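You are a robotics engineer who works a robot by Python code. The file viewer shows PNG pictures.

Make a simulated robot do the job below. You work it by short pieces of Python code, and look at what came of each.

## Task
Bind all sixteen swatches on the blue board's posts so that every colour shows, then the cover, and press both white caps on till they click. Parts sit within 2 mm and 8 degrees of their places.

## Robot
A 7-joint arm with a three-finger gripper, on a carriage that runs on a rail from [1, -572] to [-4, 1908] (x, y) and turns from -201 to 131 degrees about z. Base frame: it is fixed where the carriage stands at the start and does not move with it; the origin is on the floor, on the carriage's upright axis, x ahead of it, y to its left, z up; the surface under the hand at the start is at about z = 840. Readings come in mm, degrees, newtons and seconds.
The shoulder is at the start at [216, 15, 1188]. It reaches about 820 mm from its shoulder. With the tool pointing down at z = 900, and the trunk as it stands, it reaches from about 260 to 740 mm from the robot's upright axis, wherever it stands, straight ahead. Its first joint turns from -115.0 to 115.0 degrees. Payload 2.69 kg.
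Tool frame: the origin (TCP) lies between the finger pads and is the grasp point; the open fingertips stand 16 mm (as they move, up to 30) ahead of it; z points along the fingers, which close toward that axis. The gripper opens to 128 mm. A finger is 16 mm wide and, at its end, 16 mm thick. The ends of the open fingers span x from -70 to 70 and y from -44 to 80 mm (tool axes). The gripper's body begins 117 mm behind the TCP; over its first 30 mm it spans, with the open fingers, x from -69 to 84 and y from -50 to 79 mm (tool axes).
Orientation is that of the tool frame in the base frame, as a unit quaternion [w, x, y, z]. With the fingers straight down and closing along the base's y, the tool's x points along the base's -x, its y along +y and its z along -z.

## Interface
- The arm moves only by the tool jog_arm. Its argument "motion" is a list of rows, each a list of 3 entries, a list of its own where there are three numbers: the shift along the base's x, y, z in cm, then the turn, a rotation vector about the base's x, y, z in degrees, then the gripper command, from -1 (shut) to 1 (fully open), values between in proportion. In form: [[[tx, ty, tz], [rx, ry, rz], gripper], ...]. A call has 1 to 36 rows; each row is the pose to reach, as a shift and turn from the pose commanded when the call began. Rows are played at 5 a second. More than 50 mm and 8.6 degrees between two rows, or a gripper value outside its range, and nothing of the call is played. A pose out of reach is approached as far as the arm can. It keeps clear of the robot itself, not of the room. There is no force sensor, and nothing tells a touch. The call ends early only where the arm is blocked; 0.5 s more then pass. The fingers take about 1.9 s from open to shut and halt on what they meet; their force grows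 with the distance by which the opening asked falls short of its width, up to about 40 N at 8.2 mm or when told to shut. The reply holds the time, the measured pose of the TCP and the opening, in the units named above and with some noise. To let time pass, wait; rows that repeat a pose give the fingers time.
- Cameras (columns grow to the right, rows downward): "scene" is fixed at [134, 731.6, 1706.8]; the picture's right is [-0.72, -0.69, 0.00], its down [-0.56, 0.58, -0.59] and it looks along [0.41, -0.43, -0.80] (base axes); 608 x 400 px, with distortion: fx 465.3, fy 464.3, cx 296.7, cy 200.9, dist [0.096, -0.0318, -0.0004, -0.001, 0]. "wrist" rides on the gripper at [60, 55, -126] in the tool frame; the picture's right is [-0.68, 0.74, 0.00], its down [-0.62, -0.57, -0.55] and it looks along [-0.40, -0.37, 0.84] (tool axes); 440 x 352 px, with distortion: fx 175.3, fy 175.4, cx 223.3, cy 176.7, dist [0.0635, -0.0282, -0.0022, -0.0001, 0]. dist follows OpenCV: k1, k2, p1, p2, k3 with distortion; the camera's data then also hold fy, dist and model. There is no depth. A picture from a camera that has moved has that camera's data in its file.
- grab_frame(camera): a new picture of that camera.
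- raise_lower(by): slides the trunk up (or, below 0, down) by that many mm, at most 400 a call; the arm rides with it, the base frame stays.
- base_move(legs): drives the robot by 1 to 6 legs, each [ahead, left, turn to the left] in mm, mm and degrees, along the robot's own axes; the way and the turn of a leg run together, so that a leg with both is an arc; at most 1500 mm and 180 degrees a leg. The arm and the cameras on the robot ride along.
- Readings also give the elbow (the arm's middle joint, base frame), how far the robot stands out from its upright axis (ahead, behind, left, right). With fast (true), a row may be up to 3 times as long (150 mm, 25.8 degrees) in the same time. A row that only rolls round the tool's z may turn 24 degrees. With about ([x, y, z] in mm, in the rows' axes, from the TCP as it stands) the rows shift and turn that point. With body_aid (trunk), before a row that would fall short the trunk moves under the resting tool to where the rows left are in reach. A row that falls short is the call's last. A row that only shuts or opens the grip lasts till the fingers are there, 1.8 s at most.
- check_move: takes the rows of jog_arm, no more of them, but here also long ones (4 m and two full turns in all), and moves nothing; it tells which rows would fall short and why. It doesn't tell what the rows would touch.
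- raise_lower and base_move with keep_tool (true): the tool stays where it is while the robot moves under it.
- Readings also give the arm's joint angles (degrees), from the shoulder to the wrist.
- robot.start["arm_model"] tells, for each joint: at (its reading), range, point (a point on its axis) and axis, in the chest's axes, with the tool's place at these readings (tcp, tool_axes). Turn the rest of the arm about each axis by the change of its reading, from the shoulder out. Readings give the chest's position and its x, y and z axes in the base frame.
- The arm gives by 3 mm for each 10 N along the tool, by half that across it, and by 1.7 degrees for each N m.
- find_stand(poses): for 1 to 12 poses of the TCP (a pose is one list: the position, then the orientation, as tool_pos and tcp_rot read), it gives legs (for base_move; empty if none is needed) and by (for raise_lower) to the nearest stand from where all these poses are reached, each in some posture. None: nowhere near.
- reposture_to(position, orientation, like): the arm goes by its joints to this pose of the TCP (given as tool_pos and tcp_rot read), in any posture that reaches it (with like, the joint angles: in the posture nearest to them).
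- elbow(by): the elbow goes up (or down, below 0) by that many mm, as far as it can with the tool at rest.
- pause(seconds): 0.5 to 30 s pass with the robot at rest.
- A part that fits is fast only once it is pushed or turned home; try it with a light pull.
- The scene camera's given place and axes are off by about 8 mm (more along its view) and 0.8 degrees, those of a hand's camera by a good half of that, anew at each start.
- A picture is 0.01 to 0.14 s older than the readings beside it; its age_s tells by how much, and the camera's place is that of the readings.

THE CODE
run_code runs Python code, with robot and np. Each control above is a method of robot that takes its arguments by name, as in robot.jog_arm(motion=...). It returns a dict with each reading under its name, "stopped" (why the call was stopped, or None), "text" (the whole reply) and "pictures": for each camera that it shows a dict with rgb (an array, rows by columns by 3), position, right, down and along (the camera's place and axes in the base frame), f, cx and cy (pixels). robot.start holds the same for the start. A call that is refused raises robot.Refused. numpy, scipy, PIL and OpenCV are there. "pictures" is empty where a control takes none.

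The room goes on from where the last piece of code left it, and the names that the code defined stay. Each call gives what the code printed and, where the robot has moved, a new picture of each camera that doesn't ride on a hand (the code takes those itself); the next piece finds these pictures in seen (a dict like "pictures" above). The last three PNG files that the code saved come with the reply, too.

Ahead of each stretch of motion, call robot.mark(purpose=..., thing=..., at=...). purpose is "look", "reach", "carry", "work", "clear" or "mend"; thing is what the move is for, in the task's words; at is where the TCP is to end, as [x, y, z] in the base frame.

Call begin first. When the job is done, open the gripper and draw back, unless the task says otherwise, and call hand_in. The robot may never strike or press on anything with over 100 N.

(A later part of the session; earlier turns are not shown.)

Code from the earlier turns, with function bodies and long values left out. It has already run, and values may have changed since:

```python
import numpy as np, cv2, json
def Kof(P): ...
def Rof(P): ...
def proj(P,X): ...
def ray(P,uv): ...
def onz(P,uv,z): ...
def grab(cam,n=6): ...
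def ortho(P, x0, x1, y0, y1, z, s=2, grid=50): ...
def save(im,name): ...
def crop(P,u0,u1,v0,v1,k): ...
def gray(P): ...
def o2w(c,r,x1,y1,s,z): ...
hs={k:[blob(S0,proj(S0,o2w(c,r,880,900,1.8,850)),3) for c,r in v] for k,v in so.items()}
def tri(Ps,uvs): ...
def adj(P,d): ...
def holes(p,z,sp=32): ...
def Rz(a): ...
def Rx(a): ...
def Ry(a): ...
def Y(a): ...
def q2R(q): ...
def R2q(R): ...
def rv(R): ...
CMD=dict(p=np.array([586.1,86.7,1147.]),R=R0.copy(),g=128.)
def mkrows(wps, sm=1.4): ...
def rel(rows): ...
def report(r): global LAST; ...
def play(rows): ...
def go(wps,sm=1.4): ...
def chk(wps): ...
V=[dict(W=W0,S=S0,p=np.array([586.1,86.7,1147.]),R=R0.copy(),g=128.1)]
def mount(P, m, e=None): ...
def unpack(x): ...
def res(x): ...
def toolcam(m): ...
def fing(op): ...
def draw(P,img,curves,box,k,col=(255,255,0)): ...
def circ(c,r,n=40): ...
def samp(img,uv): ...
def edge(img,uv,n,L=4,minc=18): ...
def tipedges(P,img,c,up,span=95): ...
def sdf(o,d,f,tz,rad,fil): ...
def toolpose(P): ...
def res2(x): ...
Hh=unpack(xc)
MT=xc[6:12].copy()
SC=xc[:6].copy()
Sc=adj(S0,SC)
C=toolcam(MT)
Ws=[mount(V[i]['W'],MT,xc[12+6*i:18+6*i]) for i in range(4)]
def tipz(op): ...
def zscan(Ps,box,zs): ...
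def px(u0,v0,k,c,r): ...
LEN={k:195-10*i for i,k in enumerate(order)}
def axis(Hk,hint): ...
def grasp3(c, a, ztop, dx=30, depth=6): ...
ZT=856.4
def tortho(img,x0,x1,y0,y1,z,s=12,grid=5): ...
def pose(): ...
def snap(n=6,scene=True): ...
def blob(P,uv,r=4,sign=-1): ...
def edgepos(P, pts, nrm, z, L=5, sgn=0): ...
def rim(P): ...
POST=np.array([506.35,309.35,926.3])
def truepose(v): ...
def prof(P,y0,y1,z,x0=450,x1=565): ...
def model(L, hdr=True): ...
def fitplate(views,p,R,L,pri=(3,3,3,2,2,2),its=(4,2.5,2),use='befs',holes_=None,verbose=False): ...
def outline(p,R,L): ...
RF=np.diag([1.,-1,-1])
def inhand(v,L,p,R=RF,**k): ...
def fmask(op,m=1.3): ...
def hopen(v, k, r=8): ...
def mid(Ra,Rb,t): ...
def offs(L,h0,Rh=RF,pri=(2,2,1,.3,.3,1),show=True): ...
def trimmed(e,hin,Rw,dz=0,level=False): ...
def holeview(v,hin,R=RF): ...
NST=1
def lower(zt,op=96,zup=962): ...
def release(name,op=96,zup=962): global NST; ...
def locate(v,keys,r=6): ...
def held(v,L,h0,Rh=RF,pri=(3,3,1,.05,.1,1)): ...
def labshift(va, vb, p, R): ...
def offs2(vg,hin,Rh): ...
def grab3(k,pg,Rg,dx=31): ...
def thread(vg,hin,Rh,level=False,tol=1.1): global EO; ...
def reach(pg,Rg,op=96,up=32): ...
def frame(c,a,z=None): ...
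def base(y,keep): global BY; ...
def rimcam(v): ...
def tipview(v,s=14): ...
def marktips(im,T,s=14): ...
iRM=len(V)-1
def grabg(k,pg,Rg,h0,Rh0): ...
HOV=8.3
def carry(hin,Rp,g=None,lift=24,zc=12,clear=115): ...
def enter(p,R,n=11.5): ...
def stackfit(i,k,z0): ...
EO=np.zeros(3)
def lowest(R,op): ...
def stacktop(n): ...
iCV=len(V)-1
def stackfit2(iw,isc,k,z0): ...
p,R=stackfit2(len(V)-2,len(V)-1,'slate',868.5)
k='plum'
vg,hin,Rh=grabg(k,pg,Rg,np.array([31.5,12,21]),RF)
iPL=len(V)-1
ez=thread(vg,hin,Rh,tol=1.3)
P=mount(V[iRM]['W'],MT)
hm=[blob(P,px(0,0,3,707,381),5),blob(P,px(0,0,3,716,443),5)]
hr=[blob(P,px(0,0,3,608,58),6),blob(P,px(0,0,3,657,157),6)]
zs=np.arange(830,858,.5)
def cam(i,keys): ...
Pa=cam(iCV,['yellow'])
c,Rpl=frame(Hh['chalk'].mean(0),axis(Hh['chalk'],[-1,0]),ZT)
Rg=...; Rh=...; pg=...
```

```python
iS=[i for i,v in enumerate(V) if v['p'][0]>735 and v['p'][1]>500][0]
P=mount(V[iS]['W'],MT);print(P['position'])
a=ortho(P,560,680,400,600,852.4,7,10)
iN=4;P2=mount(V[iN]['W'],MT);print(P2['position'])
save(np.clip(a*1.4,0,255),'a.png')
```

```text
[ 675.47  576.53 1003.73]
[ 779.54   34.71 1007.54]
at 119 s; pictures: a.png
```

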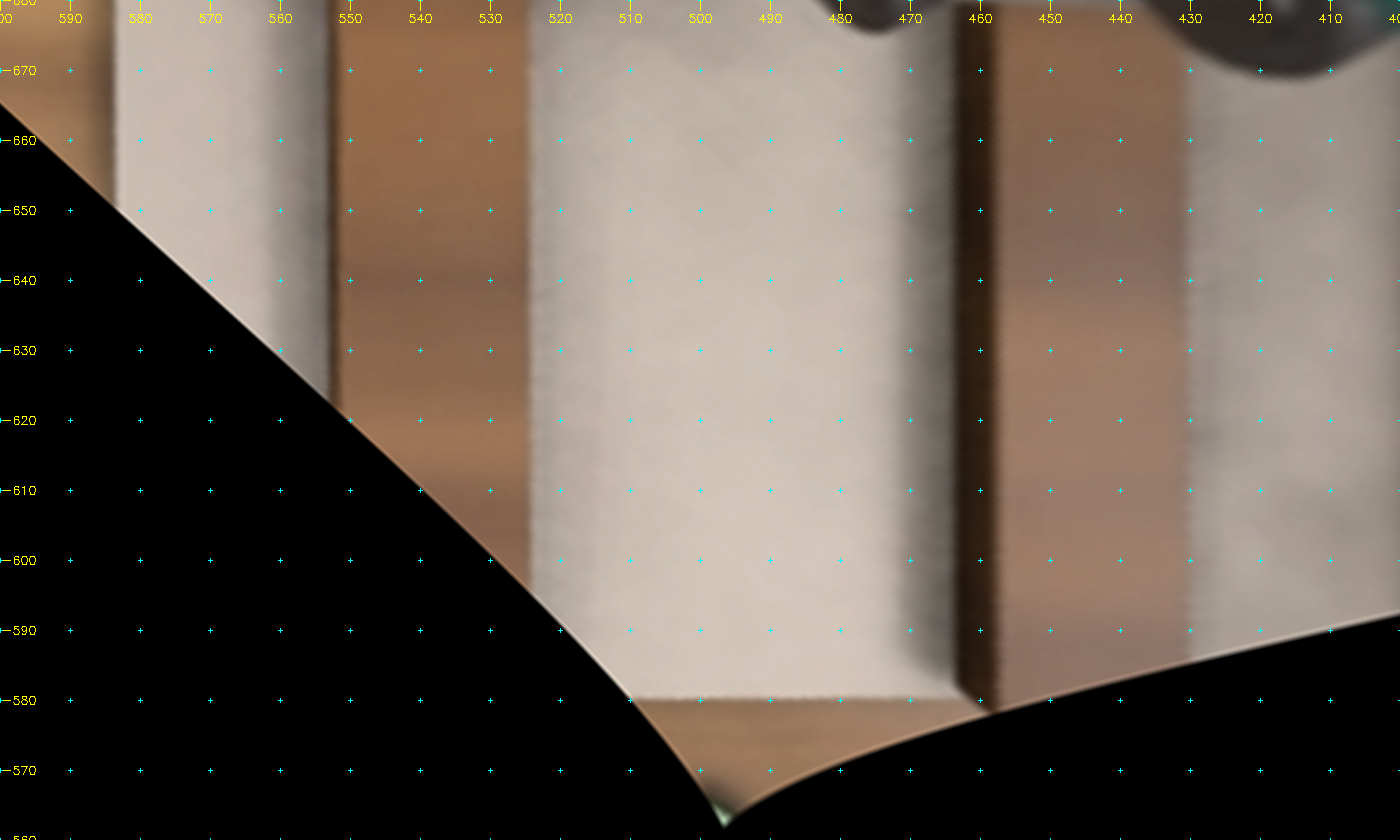

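```python
assert ez<3
CMD['p']=CMD['p']+[0,0,.7]
lower(stacktop(NST)+1.3-lowest(CMD['R'],80));release('plum swatch')
E1=np.array([np.cos(np.pi/6),.5,0])
def pinch(c,Rpl,th,d,depth=7.5):
    Rg=Rpl@Ry(th)@(Rz(30)@RF).T;Rh=Rg.T@Rpl
    h0=20.8*E1+[0,0,tipz(67)-depth/np.cos(np.radians(th))]+d*Rh[:,0];return c-Rg@h0,Rg,h0,Rh
k='chalk';c,Rpl=frame(Hh[k].mean(0),axis(Hh[k],[-1,0]),ZT)
pg,Rg,h0,Rh0=pinch(c,Rpl,16,44);print(pg,h0,pg[2]+lowest(Rg,84),pg[2]+lowest(Rg,67),[(pg+Rg@np.r_[f,tipz(84)]).round(1) for f in fing(84)])
Rp=Rz(90)@Rh0.T;tg=POST+[0,0,HOV]-Rp@h0
chk([(pg+[0,0,30],Rg),(pg,Rg),(pg+[0,0,60],Rg),(tg,Rp),(tg-[0,0,48],Rp)])
print('rim in view',proj(C,(np.array([[505,333,852],[534,333,852],[539,329,852],[539,310,852],[506,309,934.6]])-tg)@Rp))
robot.mark(purpose='reach',thing='chalk swatch',at=pg.round().tolist())
reach(pg,Rg,84)
v=snap();p,R=held(v,LEN[k],h0,Rh0,pri=(4,4,2,.2,.3,2));print(h0)
save(draw(C,v['W']['rgb'],outline(p,R,LEN[k]),(0,440,0,352),3),'a.png');save(crop(v['S'],220,340,50,150,10),'s.png')
```

```text
t 120.7 pos [492.6 278.4 901.4] err [-1.01  1.33  0.63] rot err [ 0.1  -0.17 -0.2 ] grip 79.2 j [-25.8, 14.6, 41.0, 126.8, -3.6, 14.1, 98.7] stopped None
  settled 0 at [492.76 276.19 900.99] err [-0.84 -0.88  0.21] rot [ 0.04 -0.19 -0.1 ]
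z lag 0.4
t 121.5 pos [491.9 277.7 900.6] err [-1.71  0.63 -0.17] rot err [ 0.1  -0.17 -0.2 ] grip 95.9 j [-25.8, 14.6, 41.2, 126.8, -3.6, 13.8, 98.7] stopped None
t 122.8 pos [492.5 276.3 961.3] err [-1.11 -0.77 -0.7 ] rot err [ 0.1  -0.17 -0.2 ] grip 95.9 j [-24.9, 13.4, 29.6, 126.8, -7.0, 27.3, 95.5] stopped None
  settled 0 at [493.55 275.98 960.54] err [-0.06 -1.09 -1.46] rot [-0.05 -0.22 -0.18]
[801.23 162.7  882.36] [54.64 31.55  8.92] 847.4853666706213 846.7104713604513 [array([784.6, 206. , 849.7]), array([784.6, 119.4, 849.7]), array([856.7, 162.7, 870.4])]
every row is in reach
rim in view [[200.21  20.61]
 [231.92  10.87]
 [238.22  15.26]
 [241.08  41.59]
 [208.25  87.97]]
t 126.9 pos [799.  161.8 882.9] err [-2.23 -0.9   0.54] rot err [-0.08  0.38 -0.21] grip 84.3 j [3.1, -5.1, 77.4, 41.9, -15.1, 52.5, -40.4] stopped None
  settled 0 at [802.03 163.43 883.49] err [0.8  0.73 1.13] rot [ 0.03  0.3  -0.16]
held [53.43 31.13 10.37] [-0.04  0.02  0.38] {'b': (25, 0.07), 'f': (15, 0.05), 's': (74, 0.17)} holes [  0.26  15.84   0.27 -16.25]
[54.64 31.55  8.92]
at 127 s; pictures: scene, r.png, a.png, s.png
```

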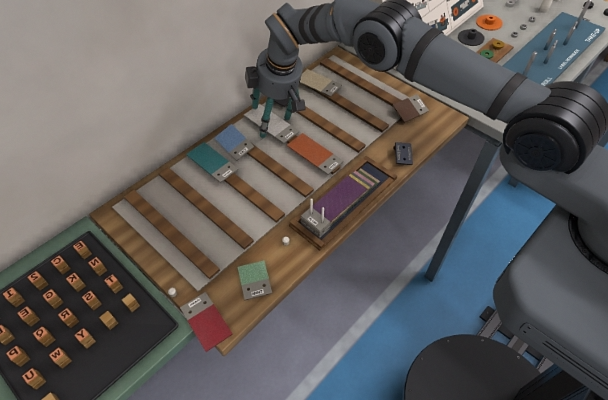

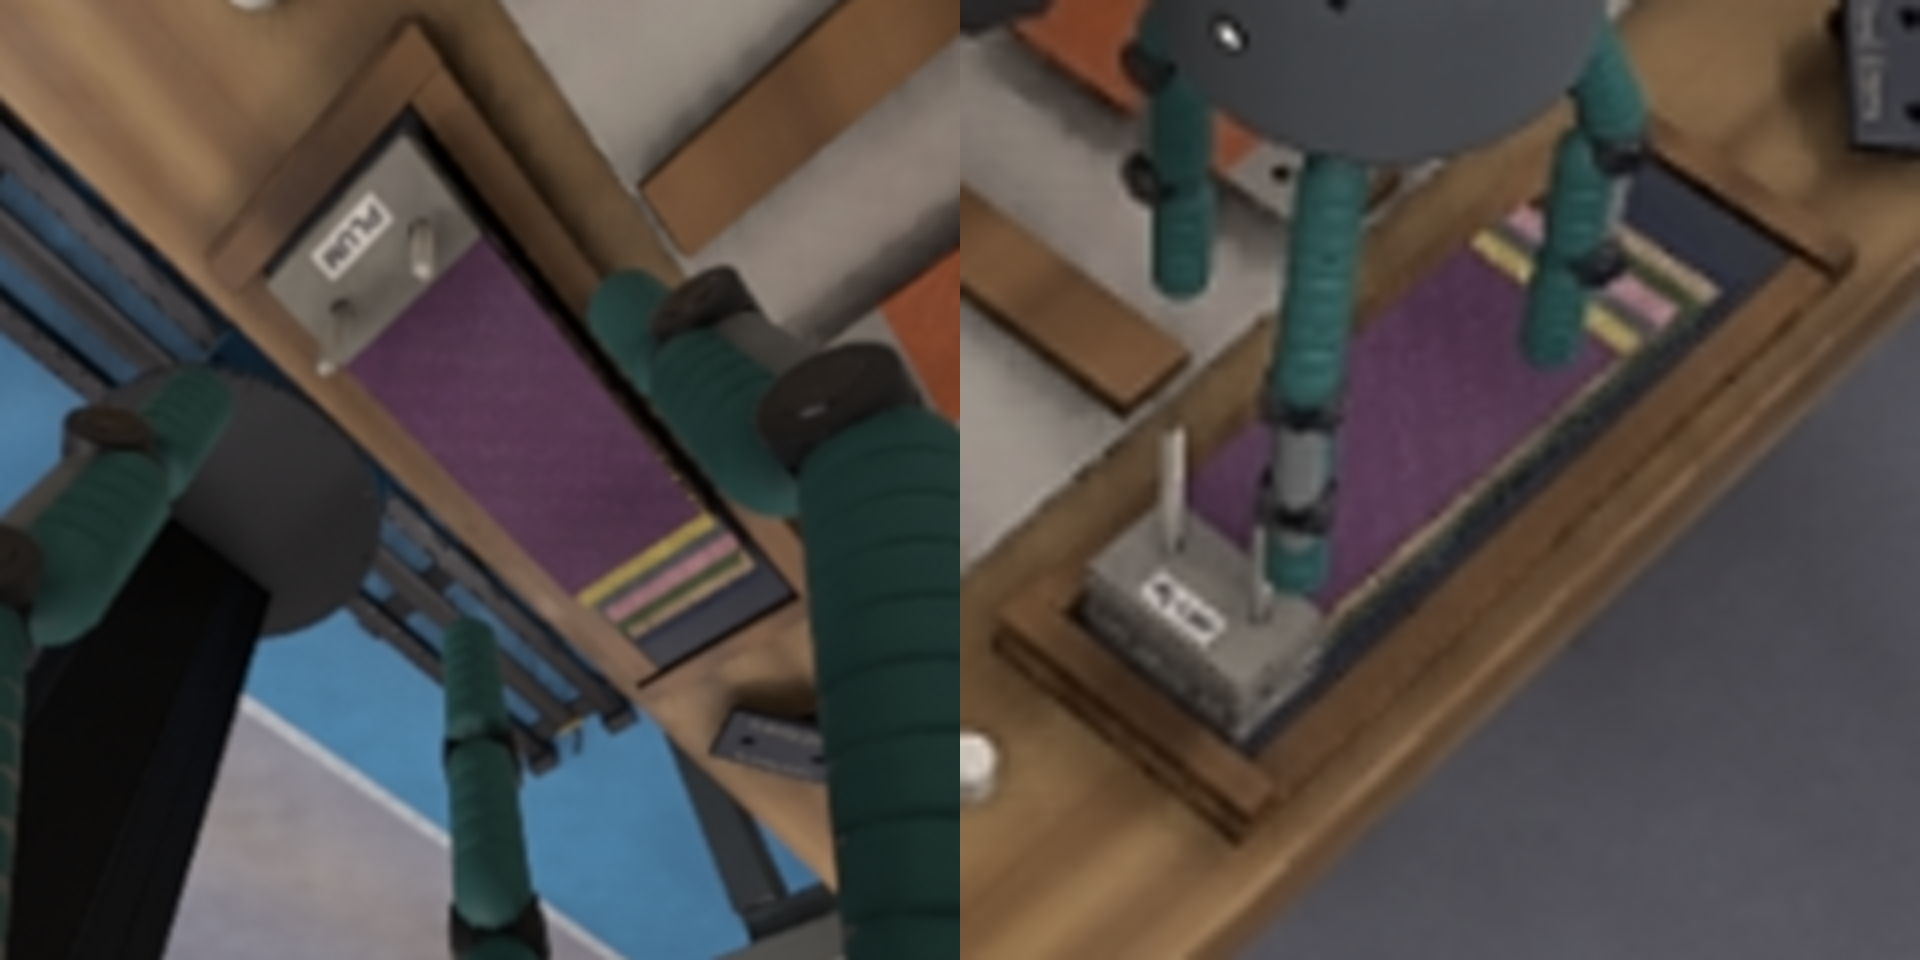

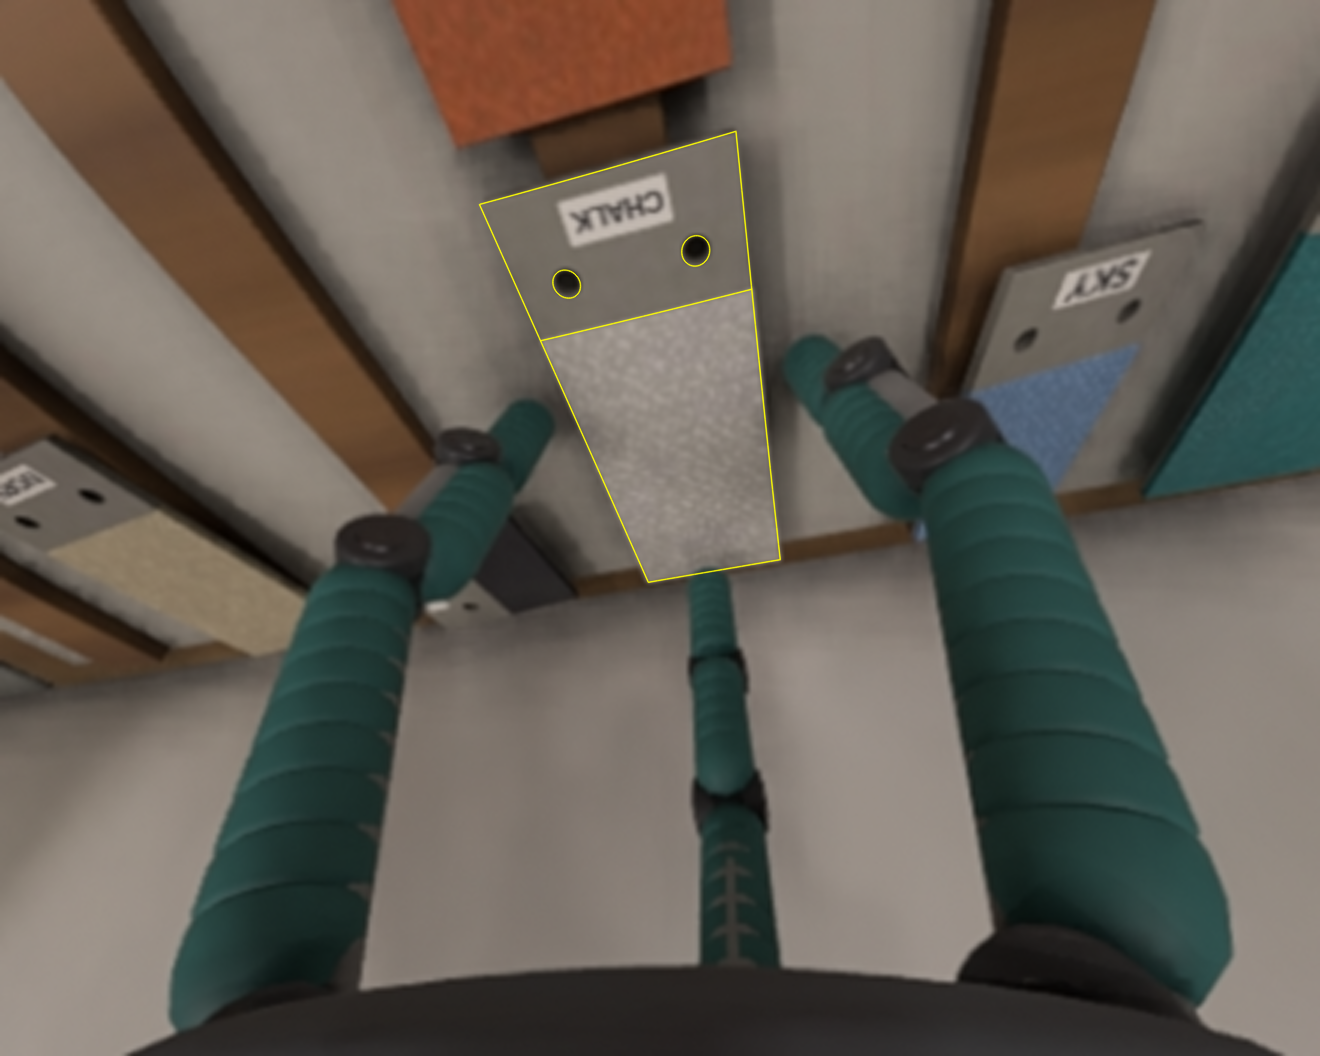

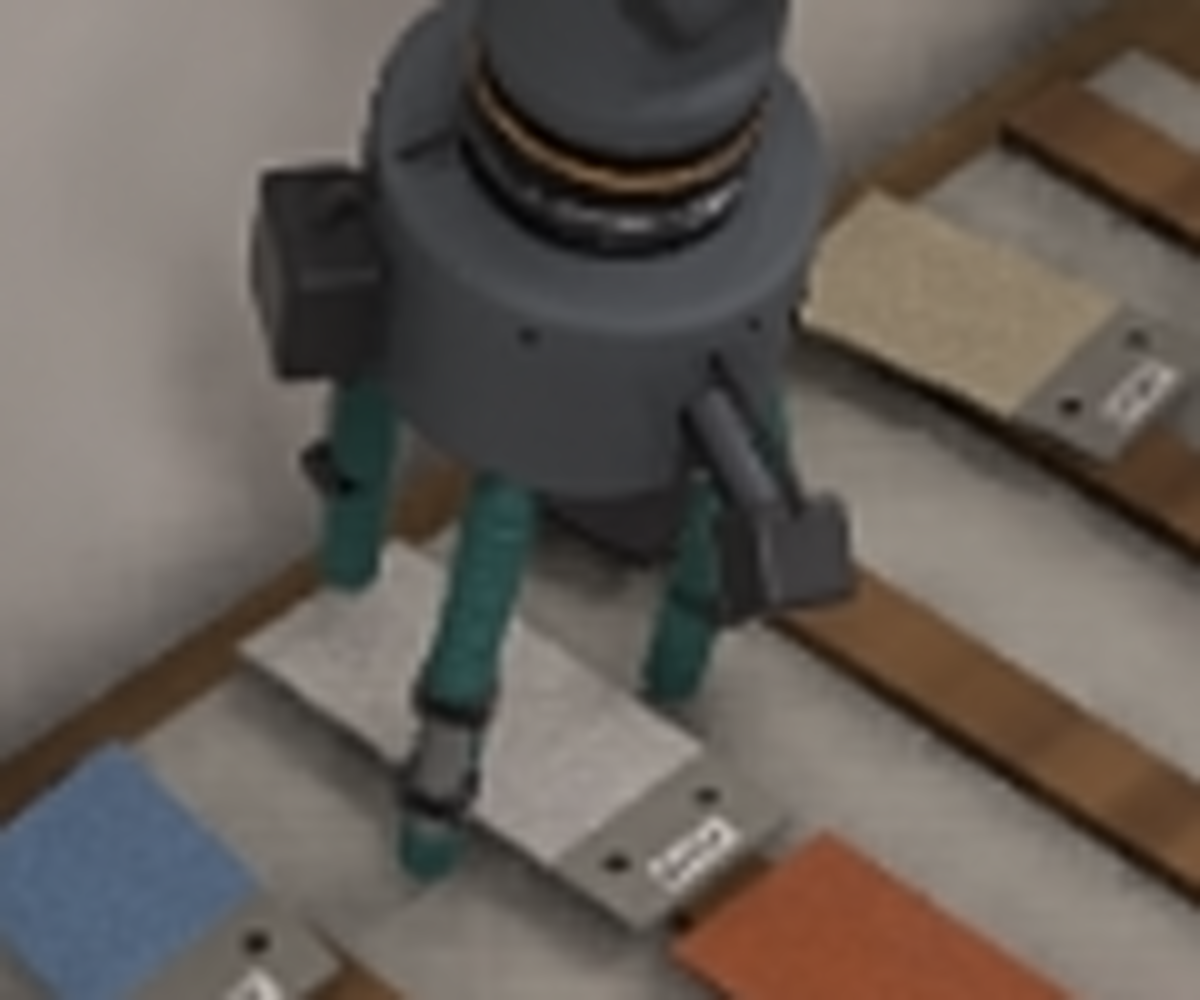

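```python
GP=59.5
play([(CMD['p'],CMD['R'],GP)])
vg=snap();hin,Rh=held(vg,LEN[k],p,Rh0,pri=(2,2,1,.2,.3,2))
robot.mark(purpose='carry',thing='chalk swatch',at=[506,250,912])
go([(CMD['p']+[-3,0,18],None,None,9)])
v=snap();h2,R2=held(v,LEN[k],hin,Rh,pri=(2,2,2,1,3,2));print(labshift(vg,v,hin,Rh))
save(draw(C,v['W']['rgb'],outline(hin,Rh,LEN[k]),(100,340,20,220),5),'a.png')
```

```text
t 128.2 pos [798.9 161.8 882.8] err [-2.33 -0.9   0.44] rot err [-0.08  0.38 -0.21] grip 66.2 j [3.1, -5.2, 77.3, 42.1, -15.0, 52.3, -40.3] stopped None
  settled 0 at [801.98 163.41 883.45] err [0.76 0.72 1.09] rot [ 0.01  0.28 -0.15]
held [53.12 30.29 10.29] [-0.02 -0.11  0.3 ] {'b': (25, 0.09), 'f': (13, 0.07), 's': (58, 0.13)} holes [  0.22  15.75   0.25 -16.29]
t 129.4 pos [797.6 161.7 899.8] err [-0.63 -1.   -0.56] rot err [-0.08  0.38 -0.21] grip 66.2 j [3.4, -5.7, 74.0, 45.3, -15.1, 52.5, -40.1] stopped None
  settled 0 at [799.24 163.29 900.5 ] err [1.01 0.6  0.14] rot [-0.02  0.31 -0.13]
held [53.11 30.22 10.66] [-0.38  0.26 -0.  ] {'b': (25, 0.05), 'f': (7, 0.11), 's': (64, 0.18)} holes [ -0.04  15.98   0.31 -16.26]
[0. 0.]
at 129 s; pictures: scene, a.png
```

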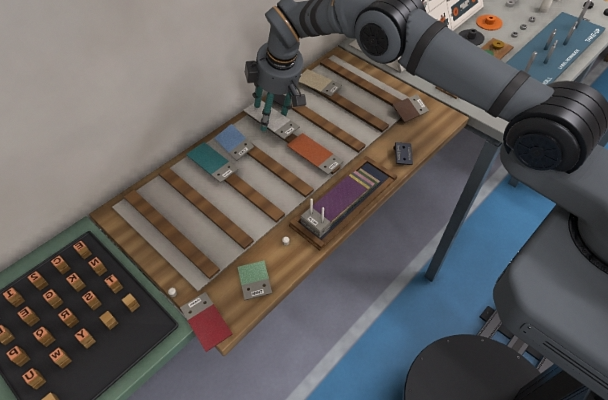

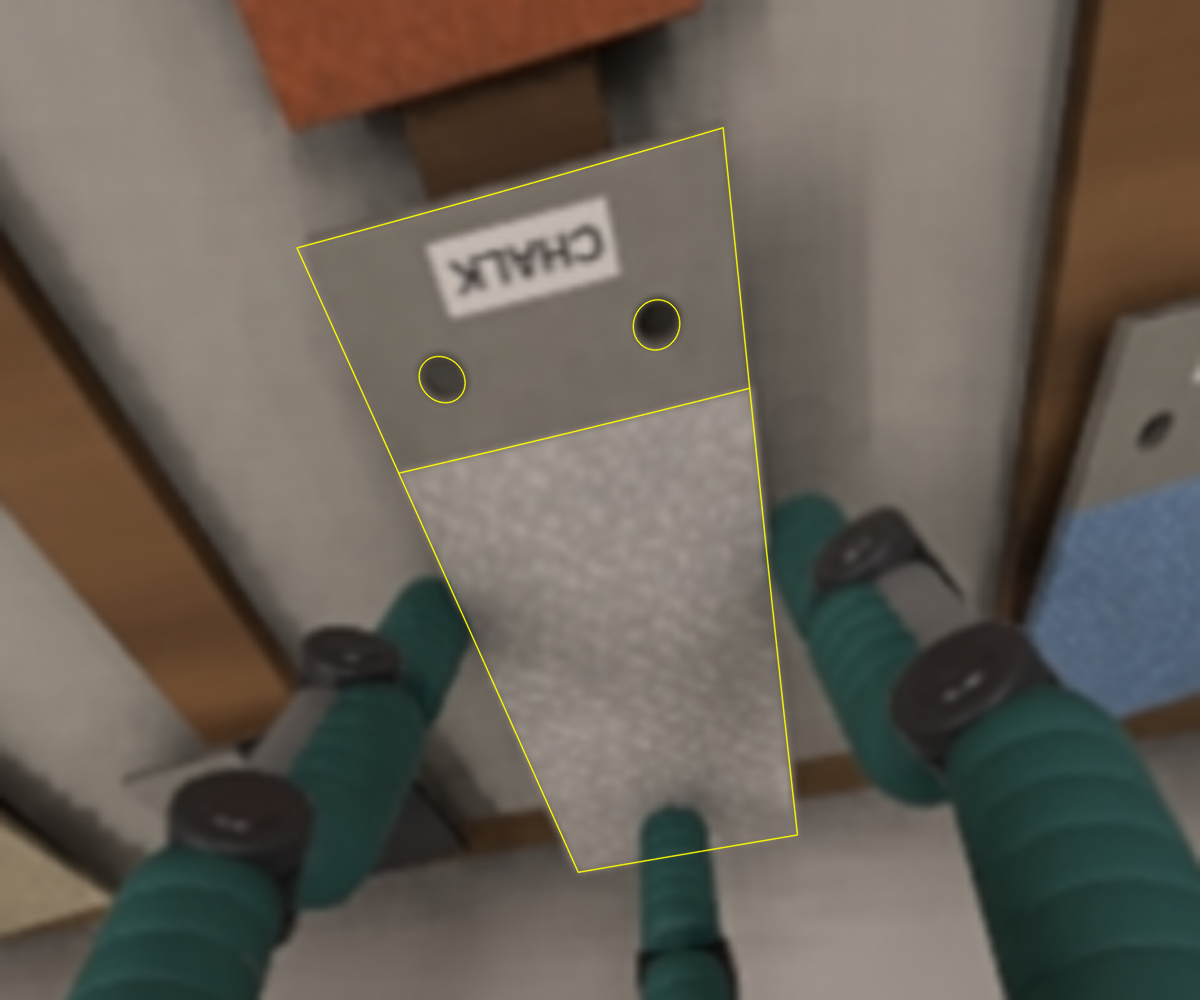

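```python
def carry2(hin,Rp,zc=12,clear=125):
    p0=CMD['p'].copy();tg=POST+[0,0,HOV]-Rp@hin+EO;D=np.linalg.norm((tg-p0)[:2]);t=float(np.clip(1-clear/D,.08,.5))
    m=p0+(tg-p0)*t;m[2]=tg[2]+zc+4;n=p0+(tg-p0)*.1;n[2]=p0[2]+22
    go([(n,mid(CMD['R'],Rp,.04),None,24),(m,mid(CMD['R'],Rp,t),None,34),(tg+[0,0,zc],Rp,None,32),(tg,Rp,None,7)])
carry2(hin,Rz(90)@Rh.T)
e,Rw=offs2(vg,hin,Rh);v=V[-1]
P=rimcam(v);cs=[np.array([[500,333.11,852],[539.42,333.11,852],[539.42,280,852]])]+[circ(POST+[16*s,0,0],2.4) for s in (1,-1)]
save(draw(P,v['W']['rgb']*1.3,cs,(140,300,0,130),8),'a.png');save(holeview(v,hin,Rh),'b.png')
```

```text
t 132.9 pos [504.8 253.  961.4] err [-0.43 -0.49 -0.05] rot err [-0.06 -0.03 -0.07] grip 66.2 j [-24.5, 4.0, 34.7, 119.2, -37.1, 40.8, 94.1] stopped None
  settled 0 at [506.88 252.42 960.83] err [ 1.65 -1.07 -0.62] rot [ 0.08 -0.06 -0.22]
label shift [ 0.08 -0.04] offset [ 0.2  -0.93  7.76] plate turn [ 0.08 -0.06 -0.22]
at 133 s; pictures: scene, a.png, b.png
```

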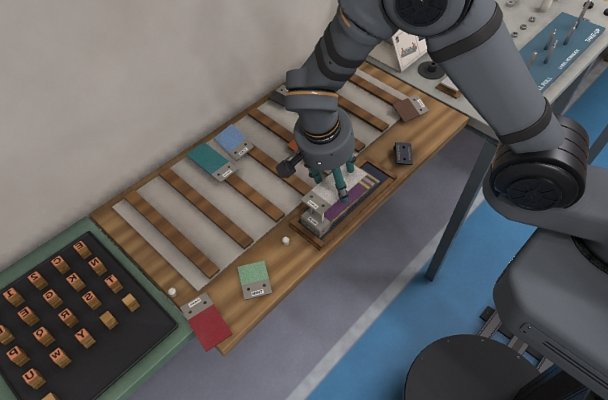

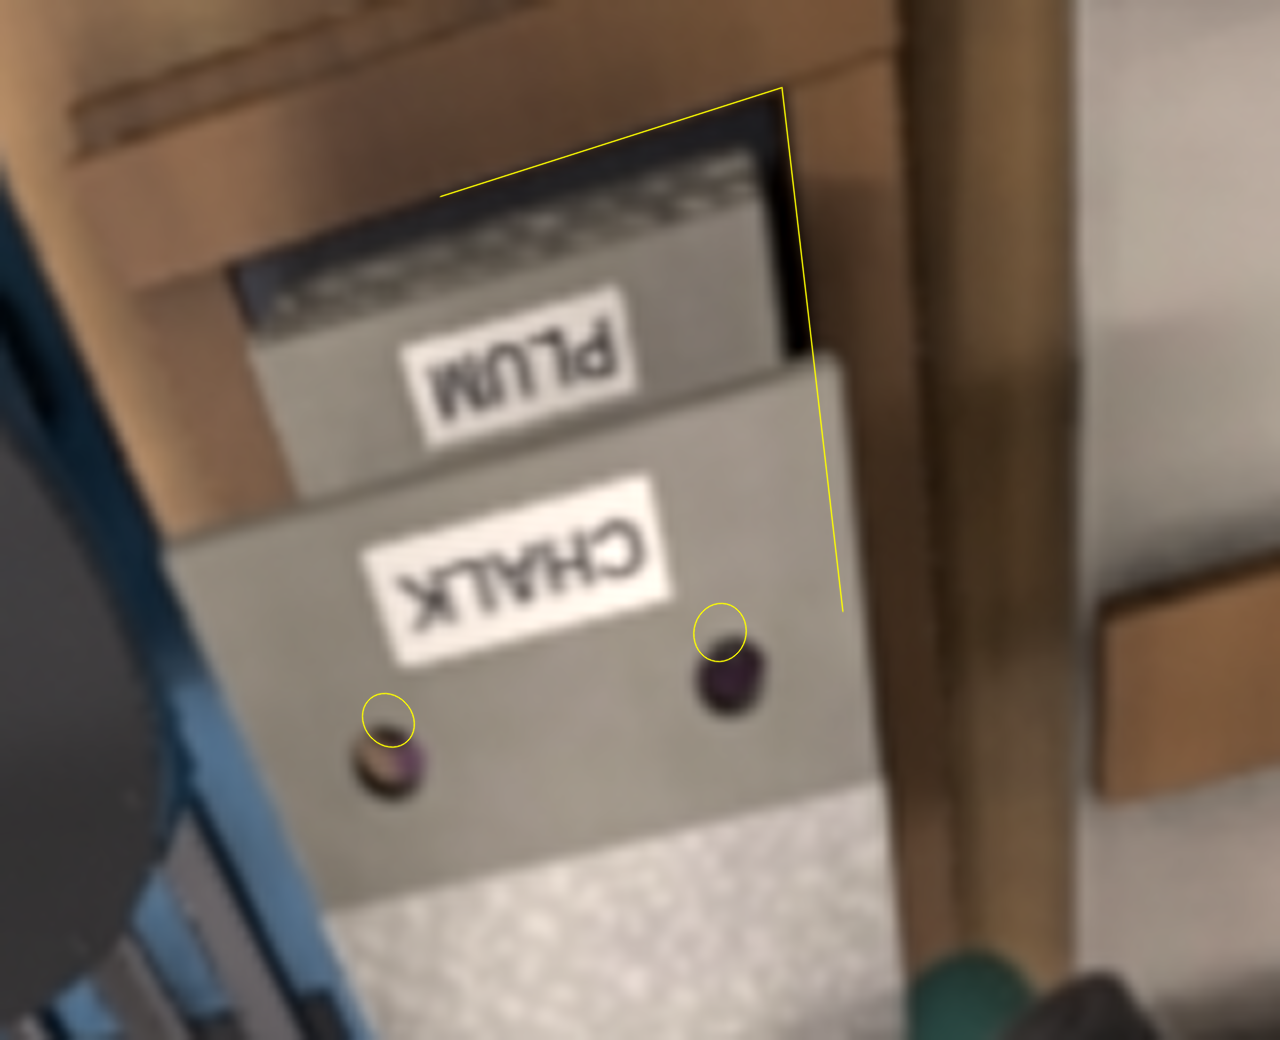

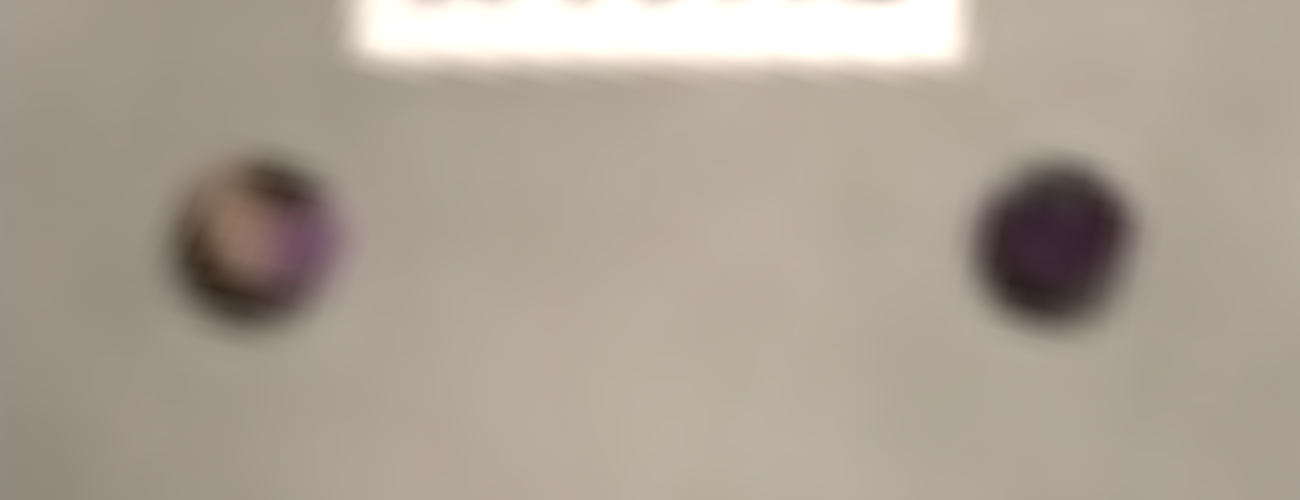

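```python
AIM=np.array([0,-.35,0])
p,Rn=trimmed(e,hin,Rw);ez=enter(p,Rn)
print(labshift(vg,V[-1],hin,Rh));save(np.vstack([holeview(V[-2],hin,Rh),holeview(V[-1],hin,Rh)]),'b.png')
```

```text
t 134.2 pos [505.4 253.5 948.7] err [ 0.16 -0.57 -1.25] rot err [-0.07  0.02  0.06] grip 66.2 j [-24.7, 4.1, 36.7, 119.6, -38.2, 38.3, 96.5] stopped None
  settled 0 at [507.13 252.48 949.03] err [ 1.89 -1.59 -0.92] rot [-0.13 -0.08  0.14]
z lag -1.1
[ 0.08 -0.04]
at 134 s; pictures: scene, b.png
```

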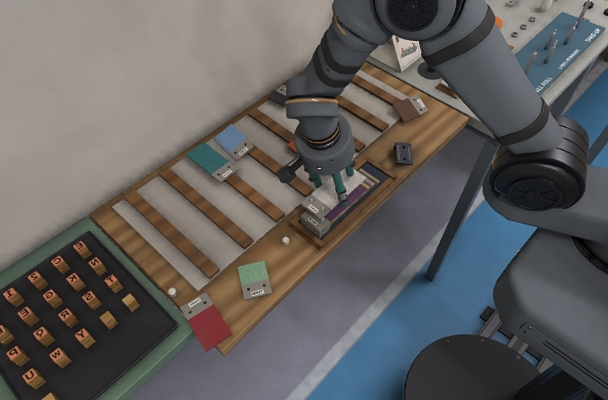

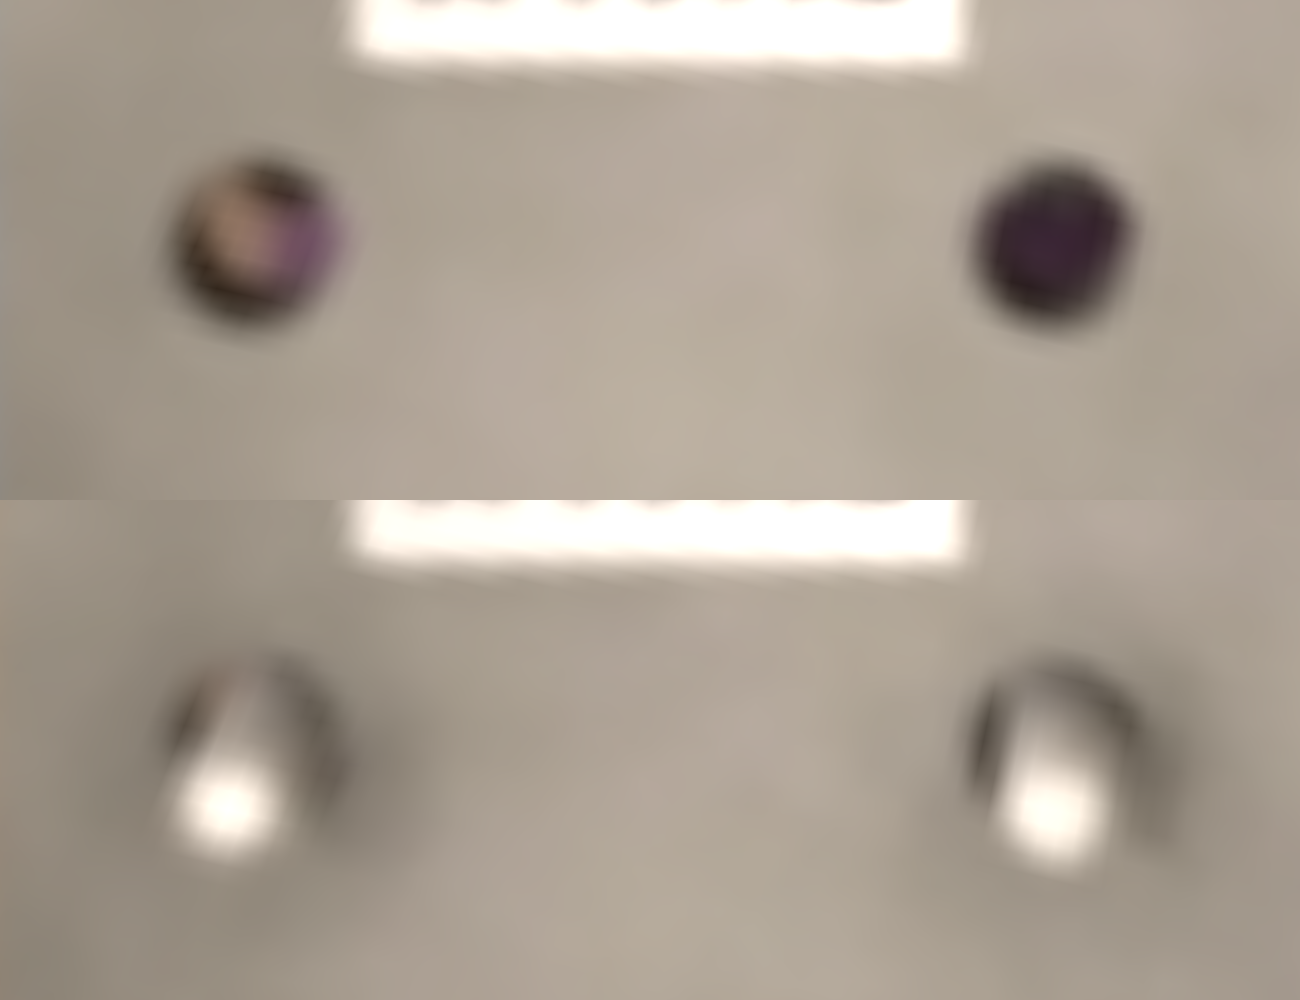

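```python
lower(stacktop(NST)+1.5-lowest(CMD['R'],67));print(labshift(vg,V[-1],hin,Rh));release('chalk swatch',86,969)
k='rust';pg,Rg=grasp3(Hh[k].mean(0),axis(Hh[k],[-1,0]),ZT,dx=31.5)
robot.mark(purpose='reach',thing='rust swatch',at=pg.round().tolist())
vg,hin,Rh=grabg(k,pg,Rg,np.array([31.5,12,21]),RF)
robot.mark(purpose='carry',thing='rust swatch',at=[494,278,909])
AIM=np.array([0,-.45,0])
carry(hin,Rz(90)@Rh.T)
ez=thread(vg,hin,Rh,tol=1.3)
```

```text
t 135.3 pos [504.8 253.9 912.4] err [-0.44 -0.17 -0.8 ] rot err [-0.01  0.12  0.05] grip 66.2 j [-25.2, 4.7, 43.1, 119.5, -42.1, 31.8, 104.7] stopped None
  settled 0 at [504.46 253.   913.  ] err [-0.78 -1.07 -0.2 ] rot [ 0.05 -0.03  0.09]
z lag -0.5
[ 0.07 -0.06]
t 136.1 pos [504.8 253.9 912.4] err [-0.44 -0.17 -0.8 ] rot err [-0.01  0.12  0.05] grip 86.0 j [-25.2, 4.7, 43.1, 119.4, -42.1, 31.9, 104.6] stopped None
t 137.3 pos [503.8 254.7 970.5] err [-1.44  0.63  1.5 ] rot err [0.2  0.01 0.12] grip 86.0 j [-24.5, 3.6, 33.0, 119.3, -36.6, 42.4, 92.4] stopped None
  settled 0 at [505.98 253.52 970.36] err [ 0.74 -0.55  1.36] rot [ 0.15 -0.14 -0.04]
t 140.0 pos [629.3 151.5 876.7] err [-0.21  1.13 -1.09] rot err [-0.11 -0.   -0.16] grip 95.2 j [2.9, -3.8, 56.9, 90.8, -9.9, 37.5, -7.9] stopped None
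  settled 0 at [631.79 149.18 876.65] err [ 2.28 -1.19 -1.14] rot [-0.09  0.04 -0.09]
held [31.64 12.21 20.58] [-0.02 -0.01  0.27] {'b': (25, 0.13), 'e': (20, 0.36), 'f': (22, 0.09), 's': (63, 0.18)} holes [  0.66  15.9    0.23 -16.23]
t 141.3 pos [629.  151.8 876.7] err [-0.51  1.43 -1.09] rot err [-0.11 -0.   -0.16] grip 79.1 j [2.9, -3.8, 56.9, 91.0, -9.8, 37.4, -7.9] stopped None
  settled 0 at [631.51 149.45 876.73] err [ 2.   -0.92 -1.06] rot [-0.06  0.03 -0.08]
held [31.34 11.59 19.87] [-0.01 -0.24  0.18] {'b': (25, 0.09), 'e': (19, 0.22), 'f': (17, 0.07), 's': (36, 0.12)} holes [  0.51  15.75   0.18 -16.5 ]
t 145.0 pos [493.6 278.  953.8] err [ 0.1  -0.17 -0.8 ] rot err [ 0.16 -0.09  0.02] grip 79.1 j [-24.0, 11.5, 30.8, 126.8, -6.8, 25.9, 96.7] stopped None
  settled 0 at [493.43 278.17 954.55] err [-0.07  0.   -0.06] rot [ 0.07 -0.05  0.13]
label shift [ 0.04 -0.02] offset [-0.55 -0.55  8.29] plate turn [ 0.07 -0.05  0.13]
t 146.4 pos [493.5 278.7 943.6] err [-0.48  0.4   0.5 ] rot err [ 0.24 -0.01 -0.17] grip 79.1 j [-24.2, 11.9, 33.0, 126.7, -6.2, 23.6, 97.7] stopped None
  settled 0 at [493.78 277.65 943.51] err [-0.2  -0.65  0.4 ] rot [ 0.11 -0.05 -0.25]
z lag 0.4
at 146 s; pictures: scene, r.png, b.png
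```

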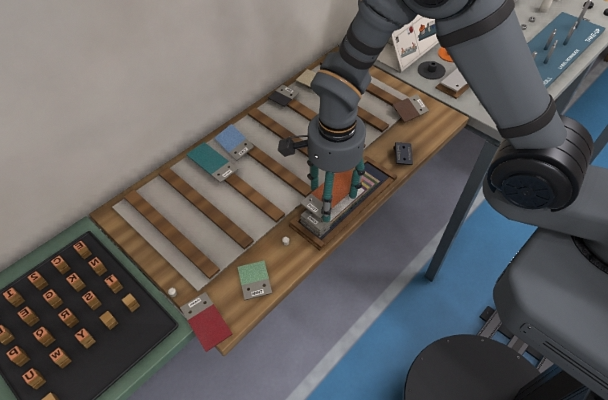

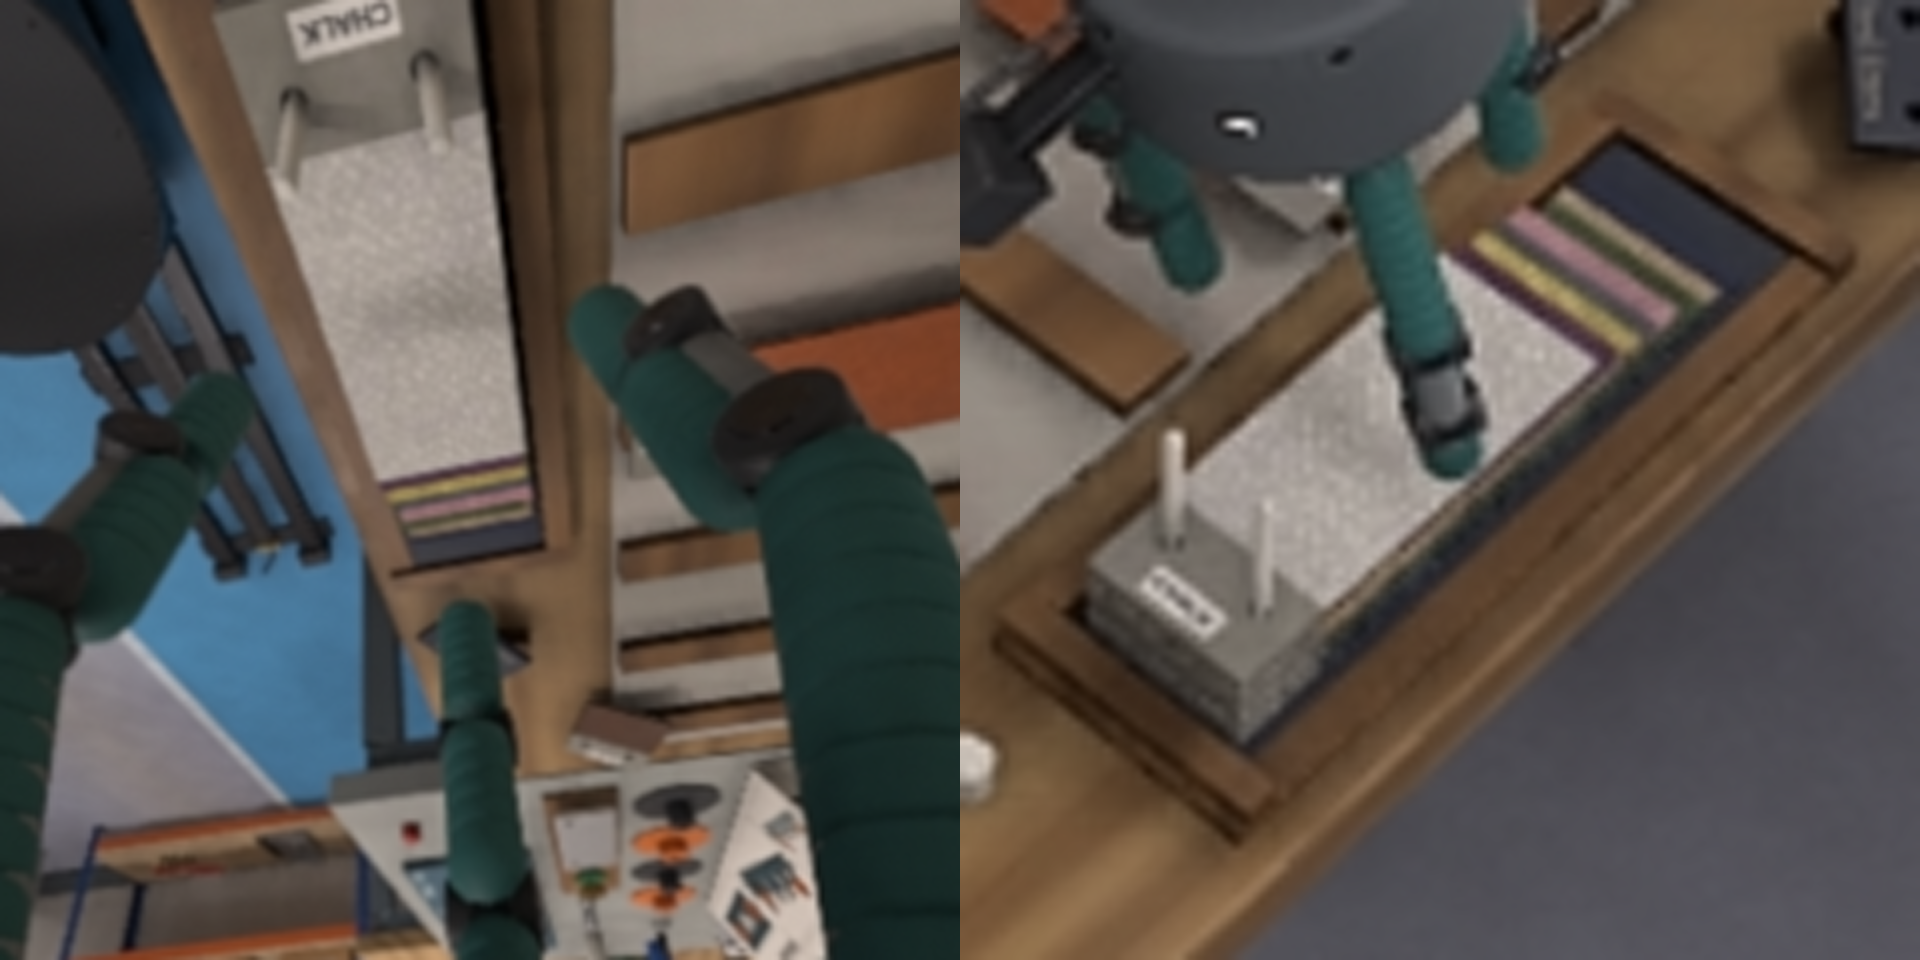

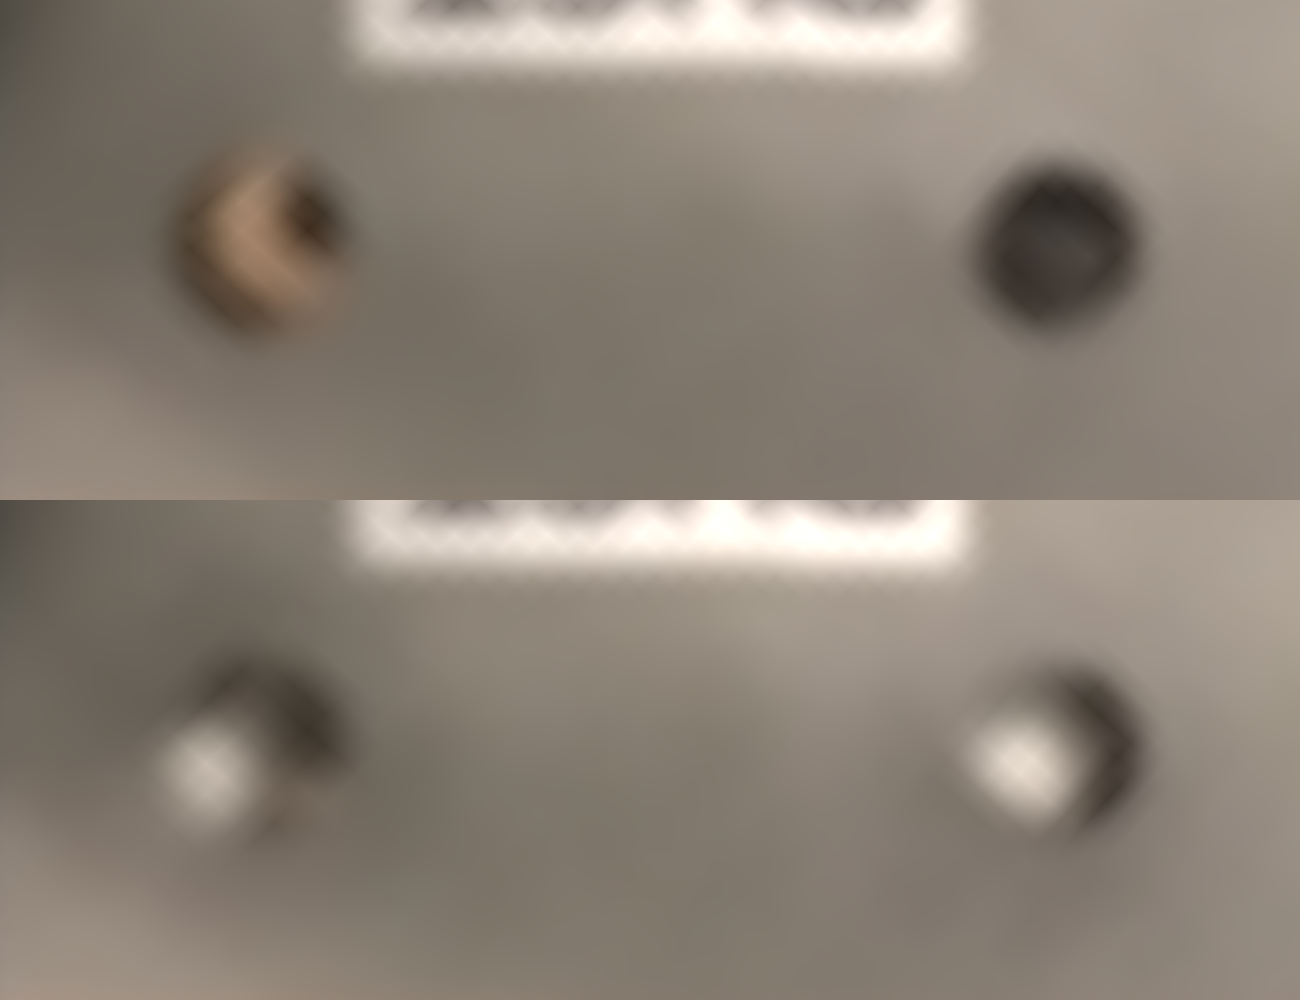

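```python
def find(f): return [i for i,v in enumerate(V) if i>3 and f(v)]
iCH=find(lambda v:v['p'][0]>795 and v['g']>80)[0];iSA=find(lambda v:v['p'][0]>700 and 400<v['p'][1]<460)[0];iRO=find(lambda v:v['p'][0]>620 and 230<v['p'][1]<260)[0]
iMO=find(lambda v:v['p'][0]>700 and v['p'][1]<-100)[0];iYE=find(lambda v:600<v['p'][0]<650 and v['p'][1]<0)[0];iRU=find(lambda v:600<v['p'][0]<650 and 140<v['p'][1]<160 and v['p'][2]<890)[0]
iPL0=find(lambda v:600<v['p'][0]<650 and 320<v['p'][1]<360)[0];iC1=find(lambda v:v['p'][0]<500 and v['p'][1]<-30)[0]
def camby(i,k):
    # camera of view i, placed by the known pose of the swatch k that it looks at
    v=V[i];P=mount(v['W'],MT);c,Rpl=frame(Hh[k].mean(0),axis(Hh[k],[1,0] if k=='navy' else [-1,0]),ZT)
    p,R,info=fitplate([(P,fmask(v['g']))],c,Rpl,LEN[k],pri=(4,4,1,.05,.05,.5),its=(6,3,2));print(k,c-p)
    return adj(P,np.r_[c-p,0,0,0]),fmask(v['g'])
VW={'S':(Sc,None)}
for i in range(4): VW[i]=(Ws[i],fmask(V[i]['g']))
for n,i,k in (('ch',iCH,'chalk'),('sa',iSA,'sand'),('ro',iRO,'rose'),('mo',iMO,'moss'),('ye',iYE,'yellow'),('ru',iRU,'rust'),('pl',iPL0,'plum'),('na',4,'navy'),('sl',iS,'slate')): VW[n]=camby(i,k)
VW['c1']=(cam(iC1,['yellow','moss']),fmask(96));VW['cv']=(cam(iCV,['yellow']),fmask(96))
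hsky=[tri([Sc,VW['ch'][0]],[hs['sky'][j],blob(VW['ch'][0],px(0,0,3,*u),5)]) for j,u in enumerate([(1128,311),(1025,339)])];print(hsky)
Hh['sky']=np.array([h[0] for h in hsky])
def start(k,hint,pitch=0):
    u=Hh[k][0]-Hh[k][1];u/=np.linalg.norm(u);a=axis(Hh[k],hint);b=u if np.cross(a,u)[2]>0 else -u
    return Hh[k].mean(0)+[0,0,.4],np.c_[a,b,np.cross(a,b)]@Ry(pitch)
POSE={}
def show(k,keys,L=None,name='a.png',sz=450):
    p,R=POSE[k];ims=[]
    for n in keys:
        P=VW[n][0];cs=outline(p,R,LEN[k]) if L is None else L;uv=proj(P,cs[0]);c=np.round((uv.max(0)+uv.min(0))/2).astype(int);r=int(max(uv.max(0)-uv.min(0))/2+8)
        Hh_,W_=P['rgb'].shape[:2];r=min(r,170);c=np.clip(c,r,[W_-r,Hh_-r])
        ims.append(cv2.resize(draw(P,P['rgb']*1.25,cs,(c[0]-r,c[0]+r,c[1]-r,c[1]+r),max(2,int(np.ceil(sz/2/r)))),(sz,sz),interpolation=cv2.INTER_AREA))
    return np.hstack(ims)
rows=[]
for k,hint,keys in (('sky',[-1,0],['S','ch','sa','ro']),('cream',[-1,0],['S',2,'ch','ye']),('ink',[0,-1],['S',1,3,'na'])):
    p,R,info=fitplate([VW[n] for n in keys],*start(k,hint),LEN[k],pri=(1.5,1.5,1.5,3,3,3),its=(3,2,2));POSE[k]=(p,R)
    print(k,p,'a',R[:,0],'b',R[:,1],info,'\n',np.array([[20,28,0],[20,-28,0],[-LEN[k],-28,0],[-LEN[k],28,0]])@R.T+p);rows.append(show(k,keys))
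save(np.vstack(rows),'a.png')
```

```text
chalk [-2.38 -1.16 -0.12]
sand [-2.07  0.29  0.19]
rose [-1.76  1.08 -0.08]
moss [-1.45  0.83  0.42]
yellow [-0.99  0.5  -0.25]
rust [-2.15  1.    0.37]
plum [-0.8   0.69 -0.55]
navy [ 0.71 -1.45  0.9 ]
slate [-1.76  0.92 -1.49]
map error [ 0.35 -0.8   0.36 -0.73  0.44 -0.87  0.88 -1.11]
map error [ 0.41 -1.02  0.58 -1.08]
[(array([789.04, 291.48, 851.13]), np.float64(0.02326497356994809)), (array([785.18, 260.69, 859.49]), np.float64(0.1372874923439696))]
sky [787.6  274.62 855.4 ] a [-0.99  0.11 -0.03] b [-0.11 -0.97  0.23] {'b': (75, 0.11), 'e': (25, 1.17), 'f': (51, 0.15), 's': (111, 0.26)} 
 [[764.64 249.65 861.19]
 [770.8  303.84 848.48]
 [865.22 293.73 851.14]
 [859.06 239.54 863.85]]
cream [775.76 -40.79 855.95] a [-0.99 -0.14  0.  ] b [ 0.14 -0.99 -0.  ] {'b': (92, 0.1), 'e': (54, 0.33), 'f': (32, 0.05), 's': (121, 0.14)} 
 [[759.73 -71.23 855.96]
 [752.17 -15.75 855.97]
 [866.11  -0.21 855.89]
 [873.68 -55.7  855.88]]
ink [848.98  55.46 855.72] a [ 0.12 -0.99  0.02] b [ 0.99  0.12 -0.  ] {'b': (87, 0.15), 'e': (52, 0.35), 'f': (100, 0.29), 's': (86, 0.63)} 
 [[879.25  39.1  856.01]
 [823.69  32.13 856.13]
 [815.6   96.61 855.01]
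 [871.16 103.59 854.89]]
at 146 s; pictures: a.png
```

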